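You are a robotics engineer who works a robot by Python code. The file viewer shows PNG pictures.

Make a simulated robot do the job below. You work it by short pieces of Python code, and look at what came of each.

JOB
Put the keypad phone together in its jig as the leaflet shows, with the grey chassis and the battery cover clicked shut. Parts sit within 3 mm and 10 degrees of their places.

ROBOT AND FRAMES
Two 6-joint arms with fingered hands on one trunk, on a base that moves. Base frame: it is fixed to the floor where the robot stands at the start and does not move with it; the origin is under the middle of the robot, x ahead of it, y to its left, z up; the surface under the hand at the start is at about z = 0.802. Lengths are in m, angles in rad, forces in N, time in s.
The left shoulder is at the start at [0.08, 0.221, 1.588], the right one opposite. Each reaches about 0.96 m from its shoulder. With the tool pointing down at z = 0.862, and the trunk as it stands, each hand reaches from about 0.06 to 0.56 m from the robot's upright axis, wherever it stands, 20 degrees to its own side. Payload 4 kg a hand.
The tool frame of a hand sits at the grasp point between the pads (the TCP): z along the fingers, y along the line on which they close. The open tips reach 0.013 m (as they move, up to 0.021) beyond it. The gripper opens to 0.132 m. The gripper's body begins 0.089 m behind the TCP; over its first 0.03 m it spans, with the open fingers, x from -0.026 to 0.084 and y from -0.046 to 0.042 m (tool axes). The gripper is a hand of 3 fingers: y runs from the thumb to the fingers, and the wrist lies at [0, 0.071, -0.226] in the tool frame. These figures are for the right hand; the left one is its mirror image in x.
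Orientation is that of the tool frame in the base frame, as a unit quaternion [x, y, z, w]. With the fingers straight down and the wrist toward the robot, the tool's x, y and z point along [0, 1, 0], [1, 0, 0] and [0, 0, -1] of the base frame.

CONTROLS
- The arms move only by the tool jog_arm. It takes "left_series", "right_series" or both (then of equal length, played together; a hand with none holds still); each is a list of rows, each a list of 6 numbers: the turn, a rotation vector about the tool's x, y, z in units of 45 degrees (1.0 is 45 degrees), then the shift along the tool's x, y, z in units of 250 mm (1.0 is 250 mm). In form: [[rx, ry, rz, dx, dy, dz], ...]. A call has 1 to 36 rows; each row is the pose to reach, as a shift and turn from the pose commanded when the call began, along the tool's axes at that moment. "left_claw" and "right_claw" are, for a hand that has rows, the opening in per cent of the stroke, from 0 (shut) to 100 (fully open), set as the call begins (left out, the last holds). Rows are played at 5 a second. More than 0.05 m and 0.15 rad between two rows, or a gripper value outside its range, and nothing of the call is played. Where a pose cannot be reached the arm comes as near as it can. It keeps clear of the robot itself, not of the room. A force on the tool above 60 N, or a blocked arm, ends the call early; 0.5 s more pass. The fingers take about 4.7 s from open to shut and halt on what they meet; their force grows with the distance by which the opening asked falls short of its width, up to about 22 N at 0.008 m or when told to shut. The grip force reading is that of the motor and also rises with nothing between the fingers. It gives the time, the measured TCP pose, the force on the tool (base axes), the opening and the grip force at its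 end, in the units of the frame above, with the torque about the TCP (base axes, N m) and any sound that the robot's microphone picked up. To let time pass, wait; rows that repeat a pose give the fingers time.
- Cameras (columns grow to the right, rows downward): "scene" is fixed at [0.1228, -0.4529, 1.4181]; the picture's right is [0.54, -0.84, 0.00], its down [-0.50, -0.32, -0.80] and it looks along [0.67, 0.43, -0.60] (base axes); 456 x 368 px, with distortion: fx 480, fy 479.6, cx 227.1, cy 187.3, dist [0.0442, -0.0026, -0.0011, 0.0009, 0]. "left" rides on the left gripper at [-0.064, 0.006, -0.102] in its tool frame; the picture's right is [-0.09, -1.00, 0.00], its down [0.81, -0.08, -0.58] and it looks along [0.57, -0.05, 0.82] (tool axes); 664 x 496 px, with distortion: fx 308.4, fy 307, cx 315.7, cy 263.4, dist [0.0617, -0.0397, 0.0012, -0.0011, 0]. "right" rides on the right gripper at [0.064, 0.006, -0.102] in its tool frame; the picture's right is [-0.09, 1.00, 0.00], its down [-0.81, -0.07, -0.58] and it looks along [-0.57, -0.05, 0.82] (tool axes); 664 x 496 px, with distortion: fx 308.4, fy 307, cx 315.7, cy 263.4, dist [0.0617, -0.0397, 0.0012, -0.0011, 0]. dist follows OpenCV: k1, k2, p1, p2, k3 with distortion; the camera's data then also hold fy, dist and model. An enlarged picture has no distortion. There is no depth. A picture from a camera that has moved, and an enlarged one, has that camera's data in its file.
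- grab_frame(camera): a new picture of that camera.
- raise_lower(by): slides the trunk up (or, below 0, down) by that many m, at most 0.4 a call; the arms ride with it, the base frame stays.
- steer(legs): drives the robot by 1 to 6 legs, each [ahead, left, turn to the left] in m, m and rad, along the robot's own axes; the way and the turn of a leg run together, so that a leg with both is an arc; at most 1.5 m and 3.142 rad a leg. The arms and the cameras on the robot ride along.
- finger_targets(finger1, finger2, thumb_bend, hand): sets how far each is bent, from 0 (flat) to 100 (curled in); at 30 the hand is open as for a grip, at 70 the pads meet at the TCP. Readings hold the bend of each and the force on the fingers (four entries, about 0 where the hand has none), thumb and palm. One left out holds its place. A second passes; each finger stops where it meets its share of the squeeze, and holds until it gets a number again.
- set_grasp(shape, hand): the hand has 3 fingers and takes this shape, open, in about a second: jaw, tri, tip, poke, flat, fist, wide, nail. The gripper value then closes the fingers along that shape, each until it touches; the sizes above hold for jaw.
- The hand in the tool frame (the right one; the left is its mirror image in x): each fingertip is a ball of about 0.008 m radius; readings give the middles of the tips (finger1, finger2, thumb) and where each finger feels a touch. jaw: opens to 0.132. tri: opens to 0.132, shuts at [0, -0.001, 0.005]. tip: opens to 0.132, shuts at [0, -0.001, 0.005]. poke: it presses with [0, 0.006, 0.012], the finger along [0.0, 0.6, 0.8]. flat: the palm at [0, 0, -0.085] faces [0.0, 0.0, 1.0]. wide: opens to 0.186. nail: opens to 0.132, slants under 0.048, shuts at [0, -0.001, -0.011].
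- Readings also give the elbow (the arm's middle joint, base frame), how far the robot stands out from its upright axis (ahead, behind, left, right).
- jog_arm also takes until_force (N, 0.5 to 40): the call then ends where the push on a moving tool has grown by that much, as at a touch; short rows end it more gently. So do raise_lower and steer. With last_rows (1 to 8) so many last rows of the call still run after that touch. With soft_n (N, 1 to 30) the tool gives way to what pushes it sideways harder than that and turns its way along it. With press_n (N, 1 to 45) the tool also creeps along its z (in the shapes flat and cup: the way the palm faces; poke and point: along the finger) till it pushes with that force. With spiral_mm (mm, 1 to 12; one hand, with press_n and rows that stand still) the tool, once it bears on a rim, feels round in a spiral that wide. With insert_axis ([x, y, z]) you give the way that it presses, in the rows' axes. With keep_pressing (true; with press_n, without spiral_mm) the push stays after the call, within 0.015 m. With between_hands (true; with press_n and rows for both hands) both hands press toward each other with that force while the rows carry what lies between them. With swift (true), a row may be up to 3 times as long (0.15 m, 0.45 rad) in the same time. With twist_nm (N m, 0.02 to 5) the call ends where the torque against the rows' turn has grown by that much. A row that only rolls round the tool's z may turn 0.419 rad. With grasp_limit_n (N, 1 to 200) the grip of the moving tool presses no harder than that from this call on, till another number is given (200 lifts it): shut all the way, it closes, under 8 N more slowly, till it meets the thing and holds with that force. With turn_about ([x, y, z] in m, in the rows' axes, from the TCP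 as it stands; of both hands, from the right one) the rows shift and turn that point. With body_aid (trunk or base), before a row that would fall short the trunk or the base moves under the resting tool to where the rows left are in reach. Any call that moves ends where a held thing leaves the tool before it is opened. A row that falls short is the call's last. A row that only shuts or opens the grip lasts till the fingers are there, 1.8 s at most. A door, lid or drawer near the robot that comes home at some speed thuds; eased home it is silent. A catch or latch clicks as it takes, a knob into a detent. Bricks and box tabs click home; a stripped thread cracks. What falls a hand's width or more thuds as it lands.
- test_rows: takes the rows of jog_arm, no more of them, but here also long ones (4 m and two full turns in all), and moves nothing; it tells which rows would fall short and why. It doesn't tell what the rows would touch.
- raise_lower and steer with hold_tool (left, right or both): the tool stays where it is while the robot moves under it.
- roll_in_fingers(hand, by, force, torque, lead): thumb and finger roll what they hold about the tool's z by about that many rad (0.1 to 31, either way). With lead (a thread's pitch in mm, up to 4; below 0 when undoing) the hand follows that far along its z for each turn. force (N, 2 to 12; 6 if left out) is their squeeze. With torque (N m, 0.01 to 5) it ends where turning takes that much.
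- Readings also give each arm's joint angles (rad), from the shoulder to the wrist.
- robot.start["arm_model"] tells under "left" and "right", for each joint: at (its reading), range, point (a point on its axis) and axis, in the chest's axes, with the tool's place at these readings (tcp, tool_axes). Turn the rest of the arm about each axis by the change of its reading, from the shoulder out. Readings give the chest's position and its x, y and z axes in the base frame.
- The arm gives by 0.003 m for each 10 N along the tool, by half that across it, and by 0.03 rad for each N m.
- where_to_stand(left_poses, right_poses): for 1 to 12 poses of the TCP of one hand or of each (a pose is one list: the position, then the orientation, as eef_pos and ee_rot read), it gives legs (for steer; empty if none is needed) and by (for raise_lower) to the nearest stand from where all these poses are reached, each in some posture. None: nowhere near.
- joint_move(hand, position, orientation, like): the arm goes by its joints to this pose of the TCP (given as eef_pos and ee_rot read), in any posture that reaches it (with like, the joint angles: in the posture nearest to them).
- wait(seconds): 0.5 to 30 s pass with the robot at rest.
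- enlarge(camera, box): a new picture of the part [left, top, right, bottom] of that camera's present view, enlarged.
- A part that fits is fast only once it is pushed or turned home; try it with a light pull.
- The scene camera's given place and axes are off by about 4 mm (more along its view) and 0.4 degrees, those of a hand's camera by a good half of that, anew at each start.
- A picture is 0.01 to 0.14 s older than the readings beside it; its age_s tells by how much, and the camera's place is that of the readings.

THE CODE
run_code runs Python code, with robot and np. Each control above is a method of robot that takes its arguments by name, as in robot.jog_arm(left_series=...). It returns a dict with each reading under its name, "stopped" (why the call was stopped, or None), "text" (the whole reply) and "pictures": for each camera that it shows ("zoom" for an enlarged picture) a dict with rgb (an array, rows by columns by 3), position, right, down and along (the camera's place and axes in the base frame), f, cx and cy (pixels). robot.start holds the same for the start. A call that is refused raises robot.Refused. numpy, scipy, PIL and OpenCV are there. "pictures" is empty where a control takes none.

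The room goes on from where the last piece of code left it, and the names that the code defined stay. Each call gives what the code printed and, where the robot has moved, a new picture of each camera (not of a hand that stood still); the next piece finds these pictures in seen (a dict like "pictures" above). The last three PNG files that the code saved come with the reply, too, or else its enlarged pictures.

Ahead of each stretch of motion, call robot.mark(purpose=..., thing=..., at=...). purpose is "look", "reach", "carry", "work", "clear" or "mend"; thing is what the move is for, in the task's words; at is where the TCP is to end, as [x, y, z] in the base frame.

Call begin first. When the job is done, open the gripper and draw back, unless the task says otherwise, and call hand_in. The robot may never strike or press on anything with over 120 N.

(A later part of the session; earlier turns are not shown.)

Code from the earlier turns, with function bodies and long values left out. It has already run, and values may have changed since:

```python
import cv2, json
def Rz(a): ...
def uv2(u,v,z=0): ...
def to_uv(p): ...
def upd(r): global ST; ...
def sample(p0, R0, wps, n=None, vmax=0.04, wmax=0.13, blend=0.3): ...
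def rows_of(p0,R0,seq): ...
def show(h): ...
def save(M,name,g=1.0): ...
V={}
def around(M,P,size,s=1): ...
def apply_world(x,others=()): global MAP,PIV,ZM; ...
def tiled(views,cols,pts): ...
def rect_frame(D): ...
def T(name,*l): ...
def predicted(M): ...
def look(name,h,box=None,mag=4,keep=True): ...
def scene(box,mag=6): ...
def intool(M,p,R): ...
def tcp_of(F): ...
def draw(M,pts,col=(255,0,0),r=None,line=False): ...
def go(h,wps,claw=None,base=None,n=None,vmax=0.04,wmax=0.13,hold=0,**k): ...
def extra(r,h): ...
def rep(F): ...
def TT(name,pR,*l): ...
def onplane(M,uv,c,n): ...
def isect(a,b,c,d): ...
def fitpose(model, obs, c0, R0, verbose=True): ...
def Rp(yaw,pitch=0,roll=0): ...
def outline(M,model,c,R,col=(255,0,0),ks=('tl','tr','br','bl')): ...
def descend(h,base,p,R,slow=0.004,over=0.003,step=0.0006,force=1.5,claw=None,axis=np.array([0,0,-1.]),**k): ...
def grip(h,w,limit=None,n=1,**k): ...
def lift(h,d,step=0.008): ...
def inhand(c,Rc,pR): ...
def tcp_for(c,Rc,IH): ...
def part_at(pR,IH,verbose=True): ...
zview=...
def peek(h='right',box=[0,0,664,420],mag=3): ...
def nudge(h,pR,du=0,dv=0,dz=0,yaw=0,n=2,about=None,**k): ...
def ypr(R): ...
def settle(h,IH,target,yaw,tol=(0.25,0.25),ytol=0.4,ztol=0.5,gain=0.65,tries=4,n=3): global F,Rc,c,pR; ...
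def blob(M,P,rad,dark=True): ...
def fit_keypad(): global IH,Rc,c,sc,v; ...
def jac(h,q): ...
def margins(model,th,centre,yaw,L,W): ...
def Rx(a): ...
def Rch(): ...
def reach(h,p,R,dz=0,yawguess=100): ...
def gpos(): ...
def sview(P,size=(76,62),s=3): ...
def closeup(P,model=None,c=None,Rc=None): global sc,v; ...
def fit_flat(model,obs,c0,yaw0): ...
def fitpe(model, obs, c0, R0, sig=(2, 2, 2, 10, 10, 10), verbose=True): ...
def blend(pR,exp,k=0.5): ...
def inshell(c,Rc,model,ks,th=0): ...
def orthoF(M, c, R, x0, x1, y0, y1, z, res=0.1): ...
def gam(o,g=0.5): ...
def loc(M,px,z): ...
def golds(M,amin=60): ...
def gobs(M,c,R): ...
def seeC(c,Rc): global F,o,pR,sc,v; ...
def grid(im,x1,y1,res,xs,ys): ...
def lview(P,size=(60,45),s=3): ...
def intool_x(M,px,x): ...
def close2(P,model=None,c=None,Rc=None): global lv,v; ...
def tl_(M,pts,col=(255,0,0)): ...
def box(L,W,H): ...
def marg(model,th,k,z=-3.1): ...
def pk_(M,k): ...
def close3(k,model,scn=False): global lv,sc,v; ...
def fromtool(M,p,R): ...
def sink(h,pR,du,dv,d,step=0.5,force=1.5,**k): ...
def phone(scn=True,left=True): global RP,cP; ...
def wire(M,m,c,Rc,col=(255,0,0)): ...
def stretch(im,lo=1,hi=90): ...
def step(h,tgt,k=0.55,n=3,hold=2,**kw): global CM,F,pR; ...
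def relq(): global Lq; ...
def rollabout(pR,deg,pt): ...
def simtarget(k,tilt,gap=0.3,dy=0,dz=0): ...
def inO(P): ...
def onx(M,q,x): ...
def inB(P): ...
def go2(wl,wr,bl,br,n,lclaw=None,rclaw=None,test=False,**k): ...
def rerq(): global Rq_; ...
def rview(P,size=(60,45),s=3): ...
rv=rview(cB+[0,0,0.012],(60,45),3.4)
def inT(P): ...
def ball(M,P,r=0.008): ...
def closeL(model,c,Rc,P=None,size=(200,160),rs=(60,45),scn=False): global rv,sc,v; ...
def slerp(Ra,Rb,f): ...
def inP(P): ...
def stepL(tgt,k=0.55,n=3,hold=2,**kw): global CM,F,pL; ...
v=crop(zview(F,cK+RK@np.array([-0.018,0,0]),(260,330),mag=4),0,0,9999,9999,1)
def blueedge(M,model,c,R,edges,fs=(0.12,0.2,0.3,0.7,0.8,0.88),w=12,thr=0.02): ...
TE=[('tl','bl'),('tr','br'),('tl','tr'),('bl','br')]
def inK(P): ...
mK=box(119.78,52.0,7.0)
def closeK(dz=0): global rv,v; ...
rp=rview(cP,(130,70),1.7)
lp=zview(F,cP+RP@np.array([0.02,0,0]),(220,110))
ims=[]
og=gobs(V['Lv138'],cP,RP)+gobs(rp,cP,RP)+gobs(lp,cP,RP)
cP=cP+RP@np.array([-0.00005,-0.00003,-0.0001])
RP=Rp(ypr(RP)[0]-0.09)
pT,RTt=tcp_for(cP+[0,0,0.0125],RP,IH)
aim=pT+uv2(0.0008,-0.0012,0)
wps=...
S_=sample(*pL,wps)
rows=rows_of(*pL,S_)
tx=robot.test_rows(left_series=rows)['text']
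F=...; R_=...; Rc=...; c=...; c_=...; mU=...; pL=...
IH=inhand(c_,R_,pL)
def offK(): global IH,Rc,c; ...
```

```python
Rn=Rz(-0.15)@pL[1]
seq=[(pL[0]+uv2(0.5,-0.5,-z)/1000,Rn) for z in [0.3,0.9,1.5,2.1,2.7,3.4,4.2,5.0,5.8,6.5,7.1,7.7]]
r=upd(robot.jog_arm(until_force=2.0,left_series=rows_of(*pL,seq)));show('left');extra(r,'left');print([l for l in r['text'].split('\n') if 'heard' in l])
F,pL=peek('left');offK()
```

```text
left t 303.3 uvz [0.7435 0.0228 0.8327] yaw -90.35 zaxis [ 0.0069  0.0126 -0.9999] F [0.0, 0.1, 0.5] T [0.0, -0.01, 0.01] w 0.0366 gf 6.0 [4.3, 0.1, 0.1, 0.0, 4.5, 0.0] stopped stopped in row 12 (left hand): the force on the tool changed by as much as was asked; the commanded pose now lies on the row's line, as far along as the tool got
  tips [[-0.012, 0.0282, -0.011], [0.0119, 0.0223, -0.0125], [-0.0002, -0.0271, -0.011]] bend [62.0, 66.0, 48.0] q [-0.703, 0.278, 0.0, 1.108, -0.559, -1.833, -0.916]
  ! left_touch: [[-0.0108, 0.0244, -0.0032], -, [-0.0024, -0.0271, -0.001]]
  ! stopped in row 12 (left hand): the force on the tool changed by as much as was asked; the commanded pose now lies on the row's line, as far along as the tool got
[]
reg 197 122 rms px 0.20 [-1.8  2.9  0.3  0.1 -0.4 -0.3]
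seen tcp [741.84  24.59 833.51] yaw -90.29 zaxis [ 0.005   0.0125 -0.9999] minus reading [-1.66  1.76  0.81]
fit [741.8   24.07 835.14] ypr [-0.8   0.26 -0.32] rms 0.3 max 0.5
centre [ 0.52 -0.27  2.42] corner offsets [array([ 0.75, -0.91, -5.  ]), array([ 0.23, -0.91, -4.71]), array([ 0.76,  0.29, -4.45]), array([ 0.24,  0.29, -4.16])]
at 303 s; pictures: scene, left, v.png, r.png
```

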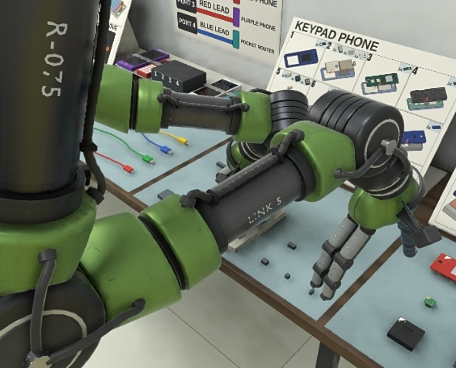

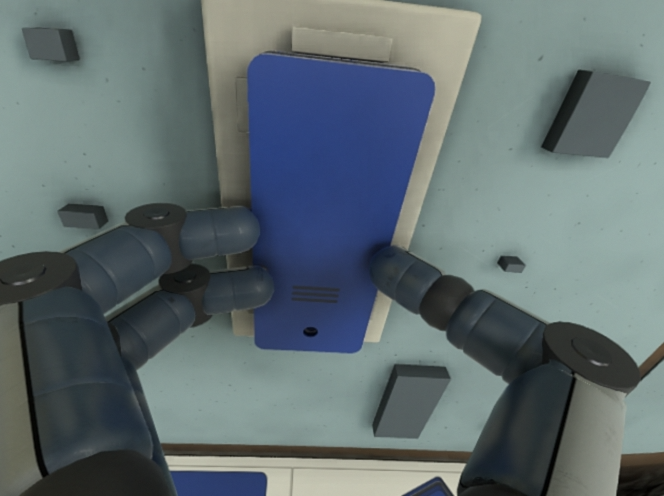

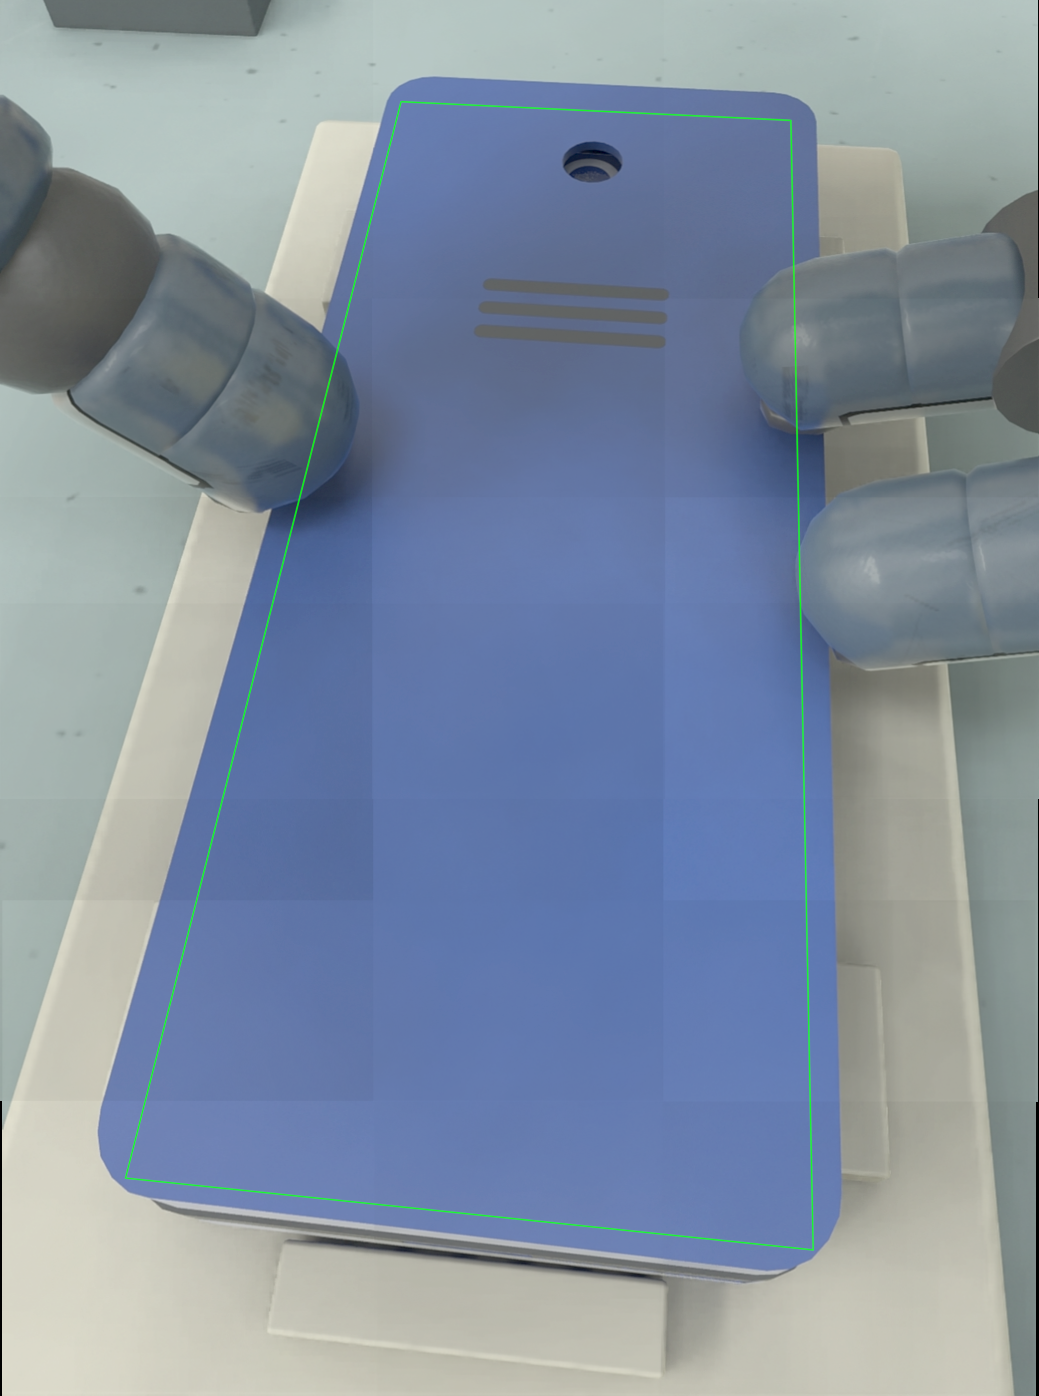

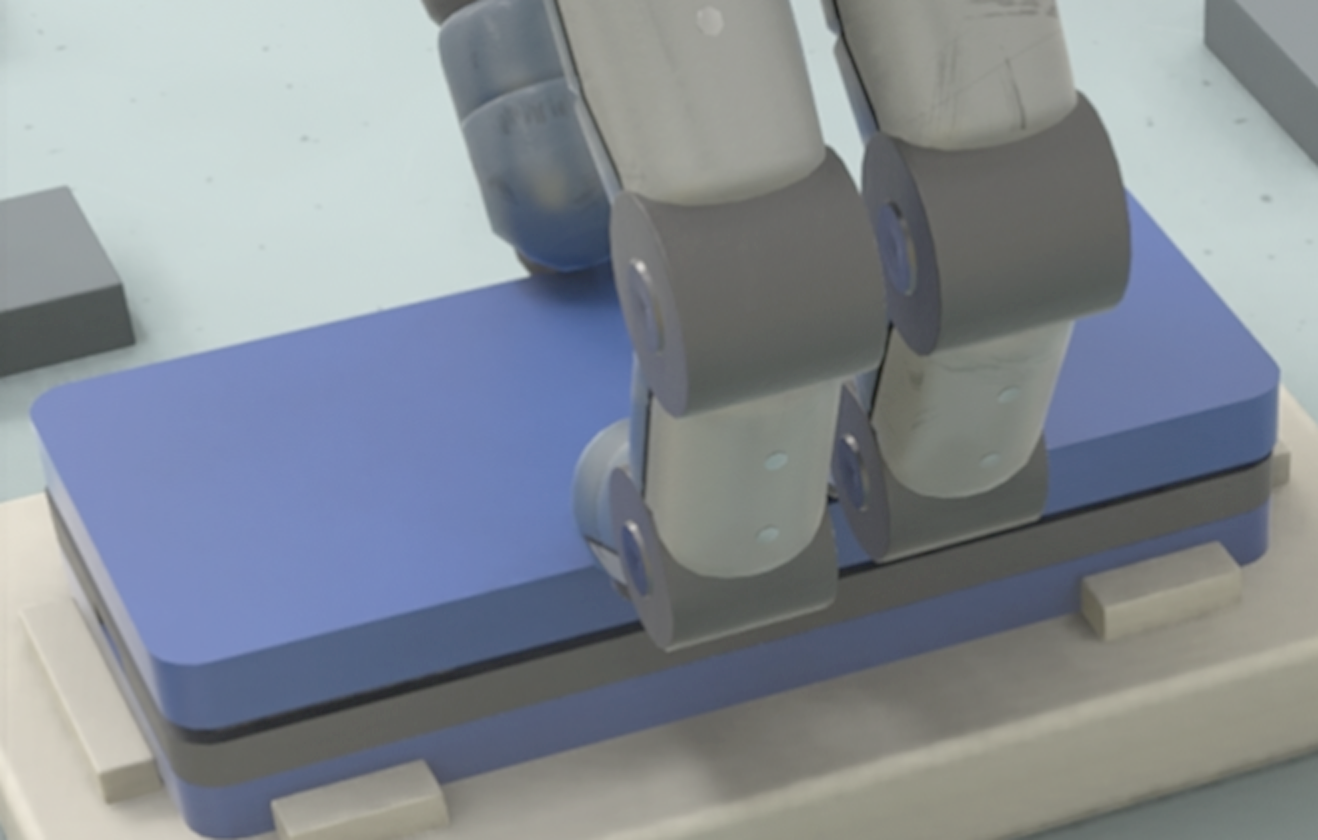

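```python
robot.mark(purpose='work',thing='battery cover (press it shut)',at=list(map(float,pL[0]-[0,0,0.0015])))
r=upd(robot.jog_arm(left_series=[[0]*6]*7,press_n=9));show('left');extra(r,'left');print(r['text'][-900:])
F,pL=peek('left');offK()
```

```text
left t 304.9 uvz [0.7438 0.0234 0.8314] yaw -90.24 zaxis [ 0.0068  0.0146 -0.9999] F [-1.8, 2.7, 8.5] T [0.09, 0.04, 0.08] w 0.0374 gf 5.8 [5.4, 0.1, 0.0, 0.0, 9.2, 0.1] stopped None
  tips [[-0.012, 0.0282, -0.011], [0.0119, 0.0223, -0.0125], [-0.0005, -0.028, -0.0111]] bend [62.0, 66.0, 48.0] q [-0.703, 0.283, 0.0, 1.091, -0.559, -1.824, -0.909]
  ! left_mean force: [-1.96, 1.01, 6.21]
  ! left_touch: [[-0.0089, 0.0243, -0.0027], -, [-0.005, -0.0278, -0.002]]
  ! right_mean force: [0.03, 0.14, -0.01]
  ! heard: snap
, 1.1592]
right_eef_pos: [0.604, -0.3738, 0.9489]
right_ee_rot: [-0.499, 0.866, 0.0, -0.002]
right_force: [-0.6, 0.5, -1.0]
right_mean force: [0.03, 0.14, -0.01]
right_ft_torque: [0.0, -0.04, 0.01]
right_gripper_width: 0.1316
right_finger_force: 0.1
right_shape: nail
right_bend: [30.0, 30.0, 28.0]
right_finger forces: [0.1, 0.0, 0.1, 0.0, 0.0, 0.1]
right_fingertips: [[0.0126, 0.0741, 0.0054], [-0.0121, 0.0745, 0.0053], [-0.0003, -0.0756, 0.0047]]
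right_joint angles: [0.202, -0.457, 0.0, 2.194, -0.126, -1.049, -2.953]
right_elbow: [0.2217, -0.2164, 1.156]
left joints allow a turn about the tool's z of: [1.92, -4.014]
trunk travel left (down, up): [-0.762, 0.078]
robot x, y, heading: [0.302, -0.0263, -0.157]
stands out: [0.495, 0.29, 0.321, 0.374]
chest position: [0.3006, -0.0324, 1.5089]
chest axes: [[0.9877, -0.1562, -0.0004], [0.1562, 0.9877, 0.0006], [0.0003, -0.0006, 1.0]]
heard: snap
reg 187 119 rms px 0.18 [-1.8  2.5 -0.1 -0.8 -1.1  1.7]
seen tcp [741.69  24.88 831.14] yaw -90.23 zaxis [ 0.0054  0.0154 -0.9999] minus reading [-2.12  1.49 -0.26]
fit [741.51  24.23 833.73] ypr [-0.78 -0.07 -0.18] rms 0.1 max 0.3
centre [ 0.23 -0.11  1.  ] corner offsets [array([ 0.49, -0.72, -6.  ]), array([-0.02, -0.71, -5.84]), array([ 0.49,  0.44, -6.15]), array([-0.01,  0.45, -5.99])]
at 305 s; pictures: scene, v.png, r.png
```

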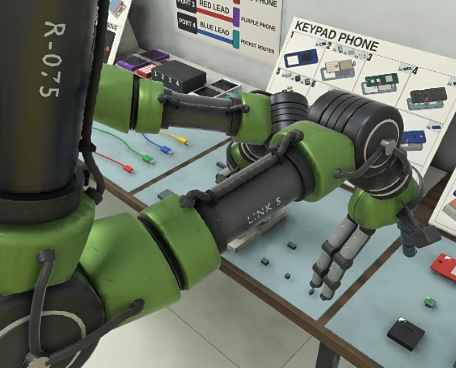

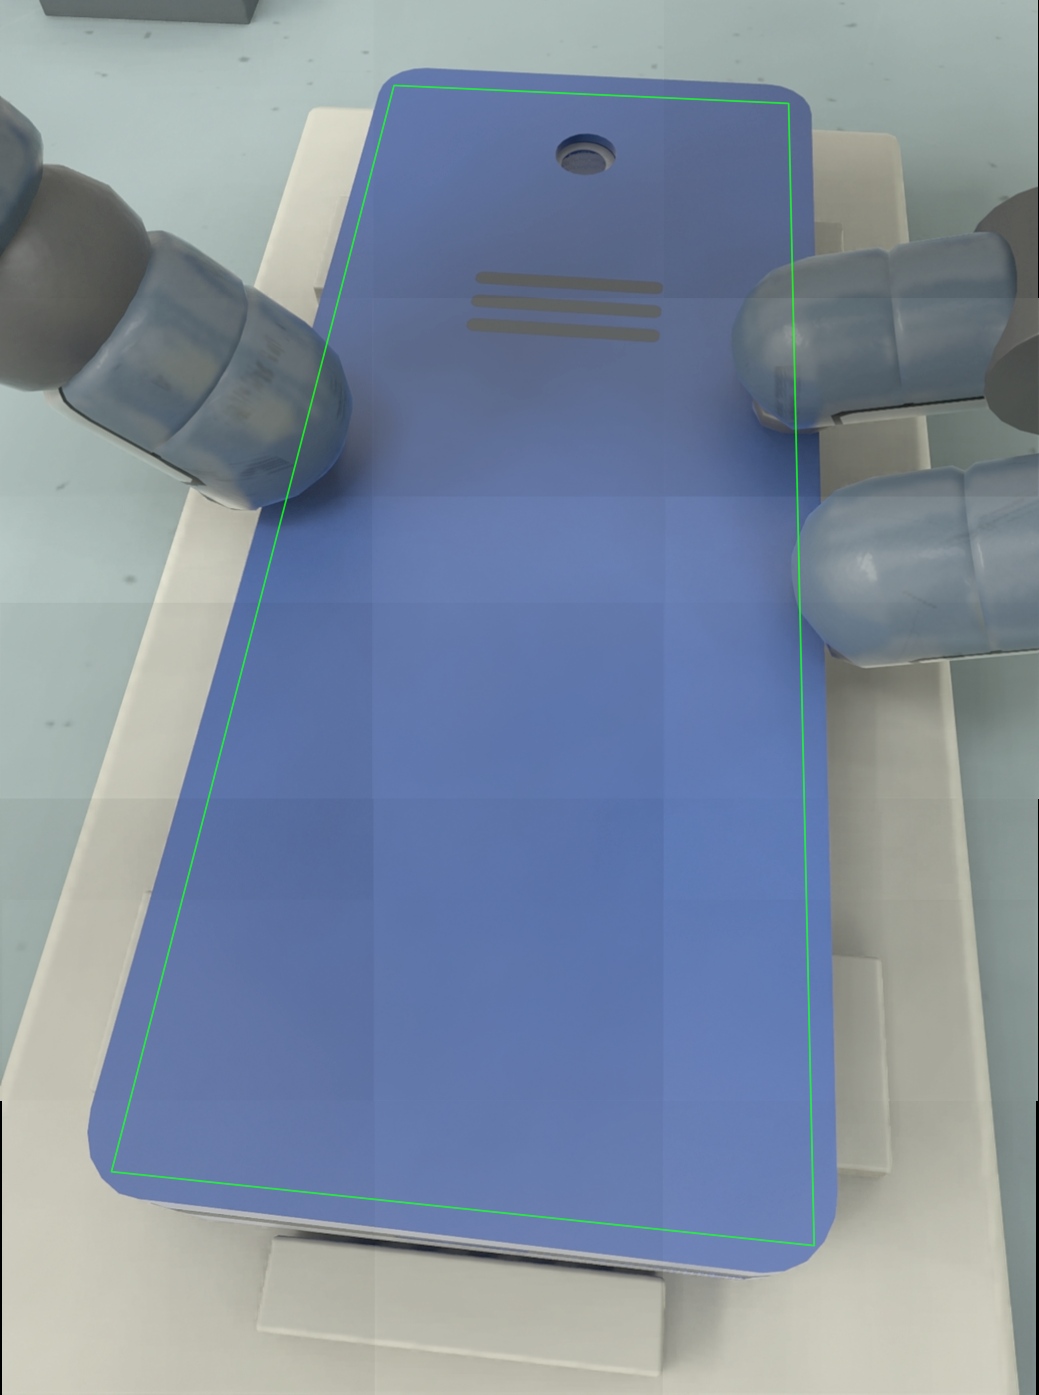

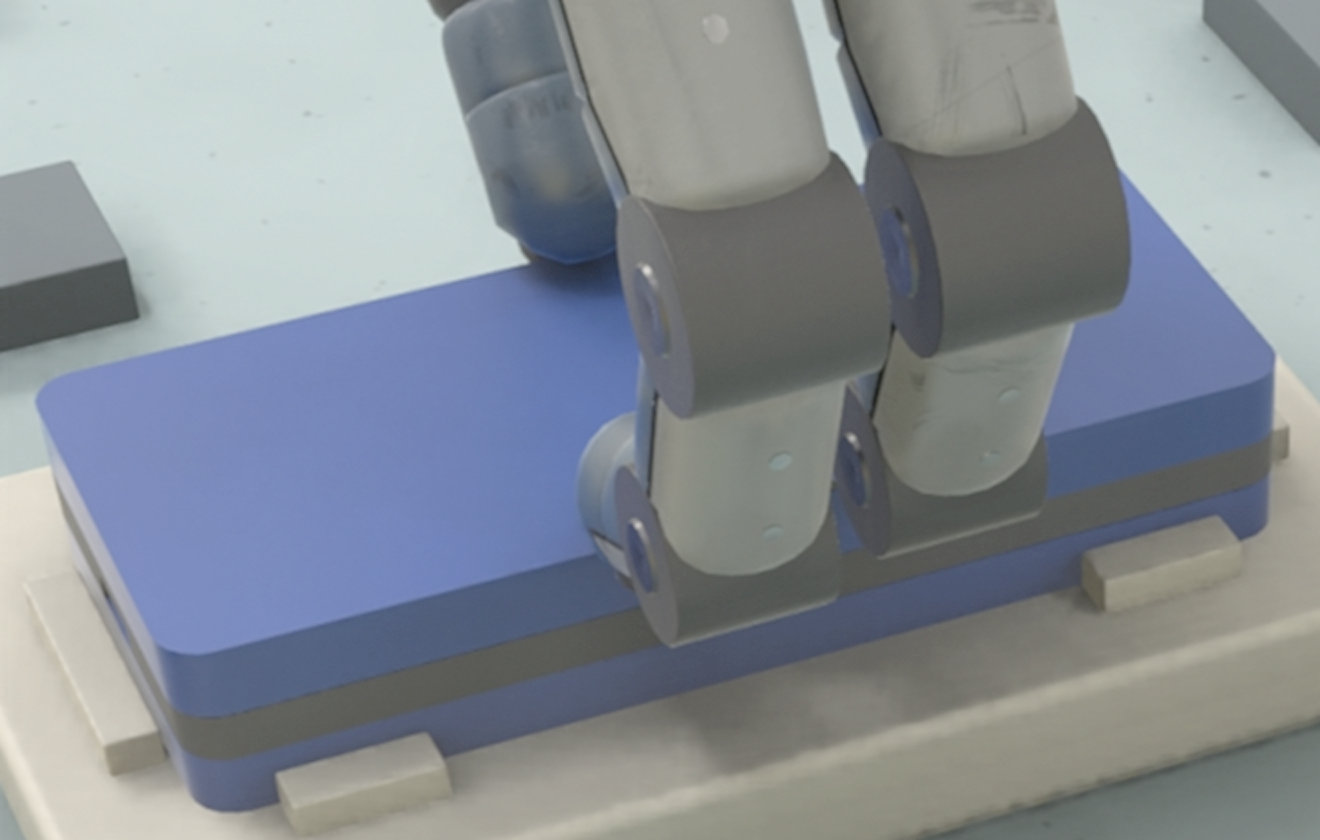

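```python
rv0=rview(cP-[0,0,0.006],(120,70),1.85)
r=nudge('left',pL,dz=3.6,du=-0.2,dv=0.2,n=3,hold=3)
F,pL=peek('left');offK()
rv1=rview(cP-[0,0,0.006],(120,70),1.85)
save(np.vstack([rv0['rgb'][300:],rv1['rgb'][300:]]),'r.png',0.6)
```

```text
left t 306.1 uvz [0.7438 0.0234 0.8317] yaw -90.35 zaxis [ 0.0069  0.0126 -0.9999] F [-1.3, -0.2, 2.5] T [0.07, 0.0, 0.03] w 0.0376 gf 5.6 [4.7, 0.0, 0.0, 0.0, 6.5, 0.1] stopped None
  tips [[-0.012, 0.0282, -0.011], [0.0119, 0.0223, -0.0125], [-0.0005, -0.028, -0.0111]] bend [61.0, 66.0, 48.0] q [-0.703, 0.279, 0.0, 1.098, -0.559, -1.826, -0.911]
  ! left_mean force: [-1.84, 0.44, 2.32]
  ! left_touch: [[-0.009, 0.0247, -0.0026], -, [-0.0048, -0.0269, -0.0013]]
  ! right_mean force: [0.03, 0.07, -0.21]
reg 185 119 rms px 0.20 [-1.8  3.2  0.7  0.3  1.2  1.5]
seen tcp [741.68  24.9  831.44] yaw -90.26 zaxis [ 0.0048  0.0136 -0.9999] minus reading [-2.14  1.51 -0.26]
fit [741.5   24.21 833.86] ypr [-0.77 -0.02 -0.19] rms 0.2 max 0.4
centre [ 0.22 -0.14  1.14] corner offsets [array([ 0.47, -0.73, -5.93]), array([-0.03, -0.73, -5.76]), array([ 0.47,  0.41, -5.97]), array([-0.02,  0.41, -5.8 ])]
at 306 s; pictures: scene, v.png, r.png
```

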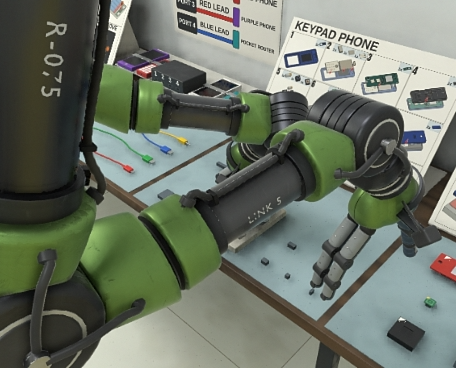

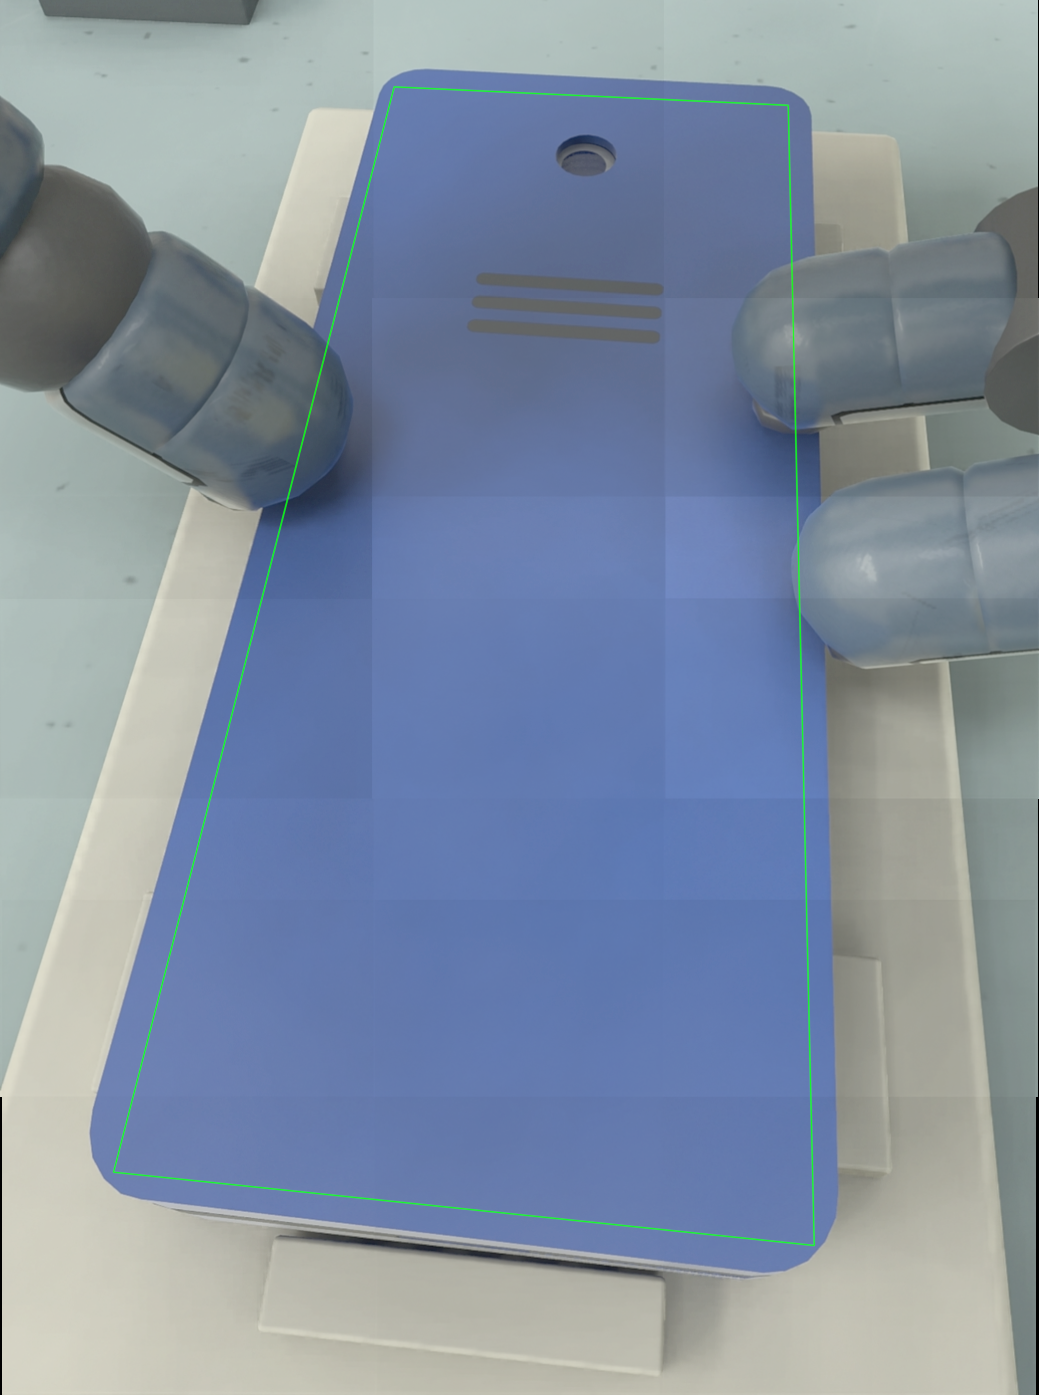

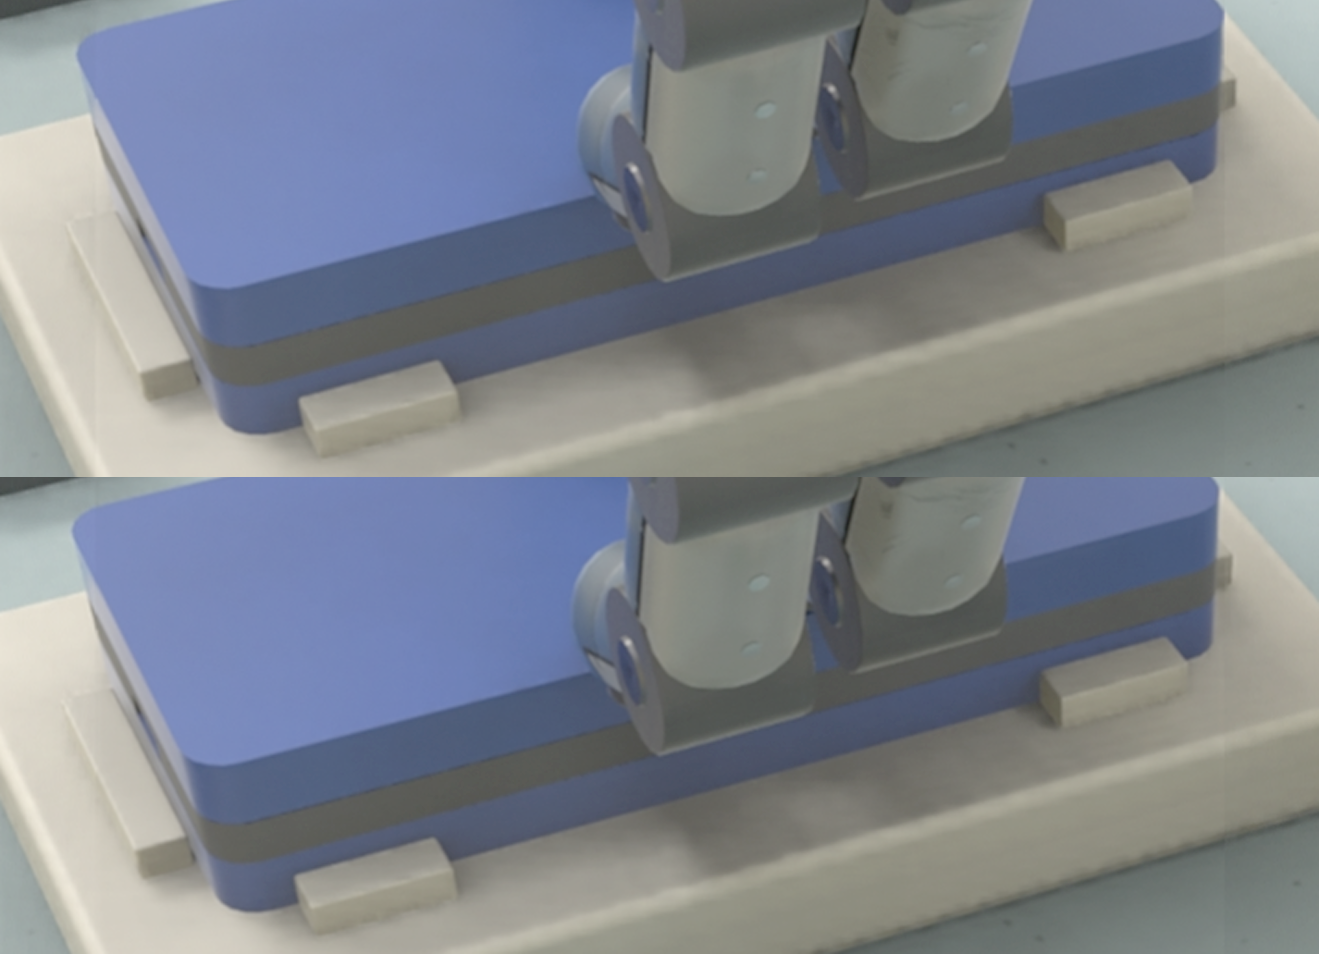

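```python
r=nudge('left',pL,dz=2.7,du=-0.7,dv=0.0,n=3,hold=3)
F,pL=peek('left');offK()
rv1=rview(cP-[0,0,0.006],(120,70),1.85)
save(np.vstack([rv0['rgb'][300:],rv1['rgb'][300:]]),'r.png',0.6)
```

```text
left t 307.4 uvz [0.7422 0.0232 0.8329] yaw -90.35 zaxis [ 0.0069  0.0126 -0.9999] F [0.2, 1.5, -1.4] T [0.03, -0.02, 0.01] w 0.0371 gf 5.7 [3.6, 0.0, 0.1, 0.0, 5.5, 0.1] stopped None
  tips [[-0.012, 0.0282, -0.011], [0.0119, 0.0223, -0.0125], [0.0001, -0.0281, -0.0113]] bend [61.0, 66.0, 48.0] q [-0.705, 0.276, 0.0, 1.112, -0.559, -1.833, -0.915]
  ! left_mean force: [0.47, 0.34, -0.81]
  ! left_touch: [[-0.0101, 0.0248, -0.0035], -, [-0.0048, -0.0271, -0.0009]]
  ! right_mean force: [0.01, -0.13, 0.24]
reg 188 119 rms px 0.21 [-1.1  2.8 -0.2 -0.6  1.9  1.1]
seen tcp [741.02  24.69 833.23] yaw -90.27 zaxis [ 0.0052  0.013  -0.9999] minus reading [-1.2   1.48  0.33]
fit [740.91  24.14 835.37] ypr [-0.69 -0.09 -0.26] rms 0.1 max 0.2
centre [-0.37 -0.2   2.64] corner offsets [array([-0.15, -0.72, -4.38]), array([-0.57, -0.72, -4.14]), array([-0.15,  0.25, -4.57]), array([-0.57,  0.25, -4.33])]
at 307 s; pictures: scene, v.png, r.png
```

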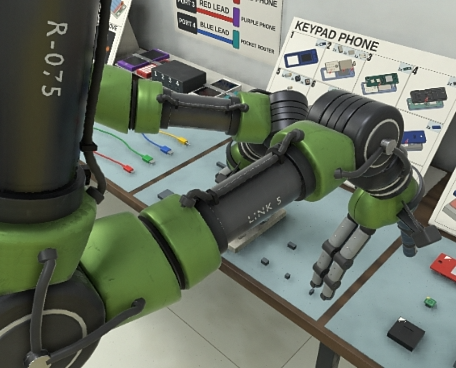

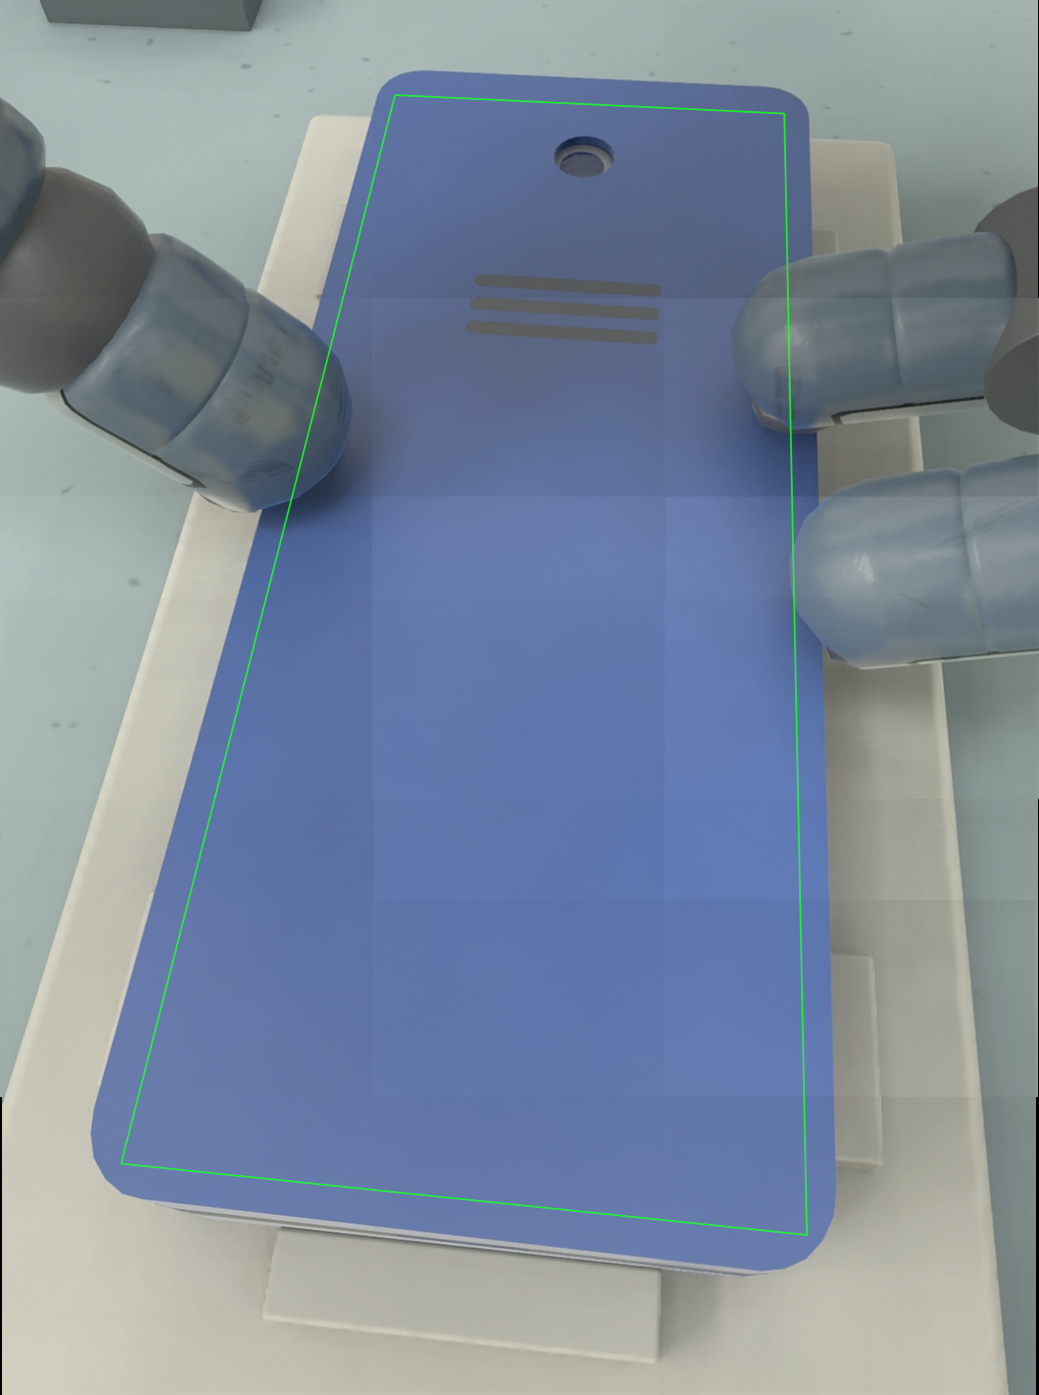

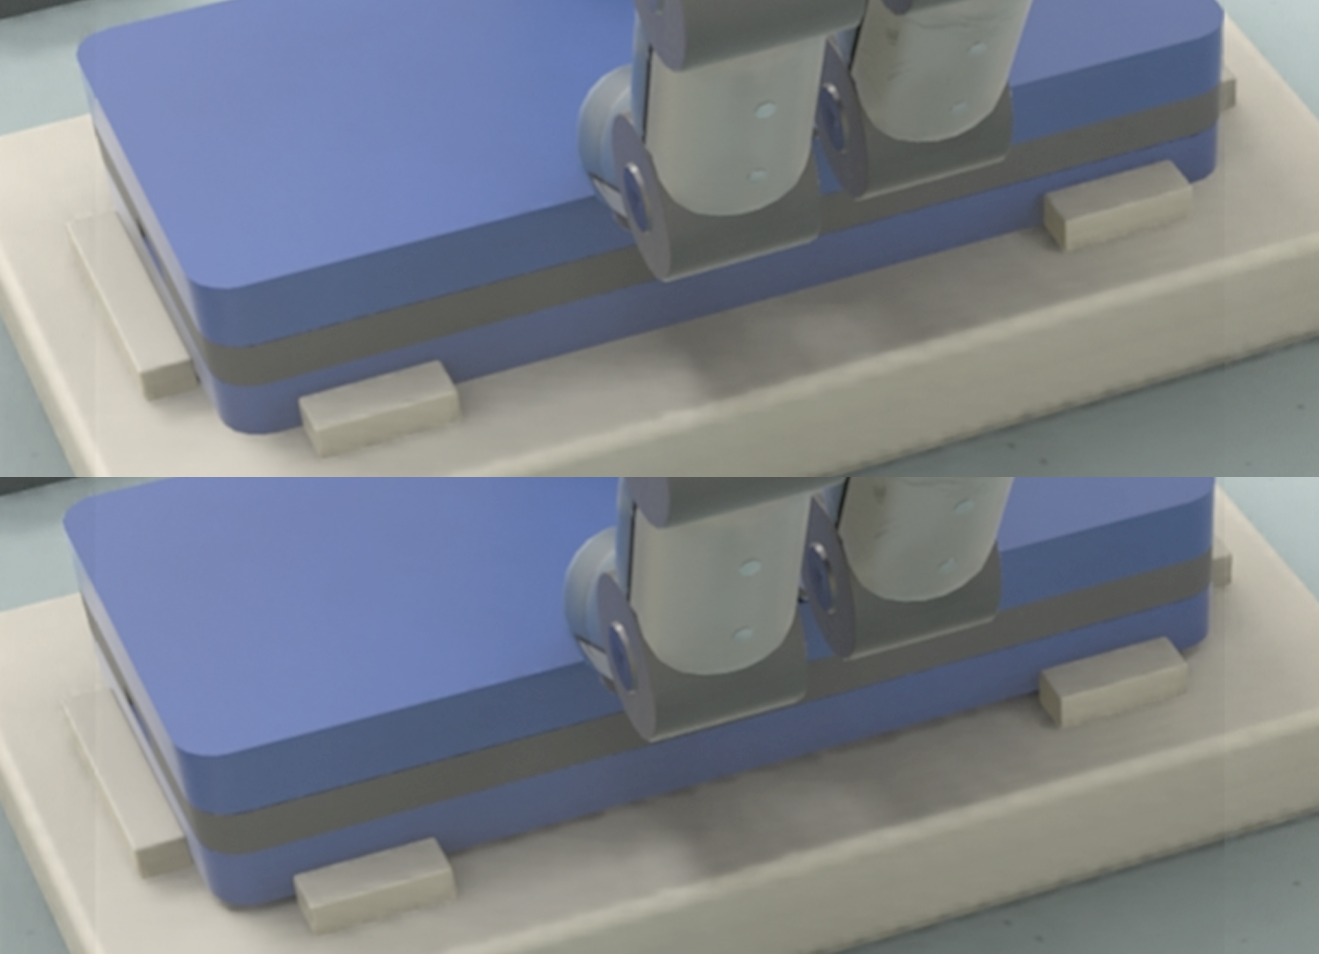

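```python
r=nudge('left',pL,dz=-2.4,du=0.3,n=3,hold=1)
F,pL=peek('left');offK()
if inP(c)[2]<1.6:
    robot.mark(purpose='clear',thing='finished phone',at=list(map(float,uv2(0.68,0.27,0.95))))
    r=grip('left',0.047,n=4)
    F,pL=peek('left');IH=inhand(c,Rc,pL);offK()
```

```text
left t 308.3 uvz [0.7424 0.0229 0.8315] yaw -90.24 zaxis [ 0.0069  0.0126 -0.9999] F [-0.1, 0.6, 1.9] T [0.05, -0.03, 0.05] w 0.0371 gf 6.6 [4.1, 0.0, 0.0, 0.0, 5.7, 0.0] stopped None
  tips [[-0.012, 0.0282, -0.011], [0.0119, 0.0223, -0.0125], [0.0001, -0.0281, -0.0113]] bend [62.0, 66.0, 48.0] q [-0.705, 0.278, 0.0, 1.103, -0.557, -1.829, -0.911]
  ! left_touch: [[-0.0098, 0.0251, -0.0036], -, [-0.0046, -0.0269, -0.0003]]
reg 188 120 rms px 0.21 [-1.8  1.6 -0.1  0.8 -0.2  1.4]
seen tcp [741.04  24.63 831.8 ] yaw -90.23 zaxis [ 0.0049  0.0128 -0.9999] minus reading [-1.34  1.7   0.3 ]
fit [740.93  24.11 833.94] ypr [-0.63 -0.05 -0.31] rms 0.1 max 0.3
centre [-0.35 -0.23  1.22] corner offsets [array([-0.16, -0.69, -5.87]), array([-0.53, -0.69, -5.59]), array([-0.16,  0.15, -5.97]), array([-0.53,  0.15, -5.69])]
left t 309.9 uvz [0.7425 0.0226 0.8312] yaw -90.35 zaxis [ 0.0069  0.0126 -0.9999] F [0.3, 0.1, -0.1] T [0.02, 0.0, 0.03] w 0.0464 gf 0.1 [0.0, 0.1, 0.0, 0.1, 0.0, 0.0] stopped None
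  tips [[-0.0121, 0.0312, -0.0107], [0.0121, 0.0313, -0.0113], [-0.0004, -0.0311, -0.0112]] bend [59.0, 60.0, 48.0] q [-0.705, 0.278, 0.0, 1.101, -0.559, -1.826, -0.911]
  ! left_mean force: [0.05, -0.08, 0.22]
  ! right_mean force: [0.1, -0.12, 0.02]
reg 189 118 rms px 0.20 [-0.6  1.7  0.8  0.   0.4  0.9]
seen tcp [741.02  24.72 831.23] yaw -90.33 zaxis [ 0.005   0.0125 -0.9999] minus reading [-1.5   2.07  0.03]
fit [740.95  24.13 833.88] ypr [-0.63 -0.04 -0.1 ] rms 0.1 max 0.3
centre [-0.32 -0.21  1.15] corner offsets [array([-0.14, -0.65, -5.85]), array([-0.5 , -0.64, -5.76]), array([-0.14,  0.19, -5.93]), array([-0.5 ,  0.19, -5.84])]
at 310 s; pictures: scene, left, v.png, r.png
```

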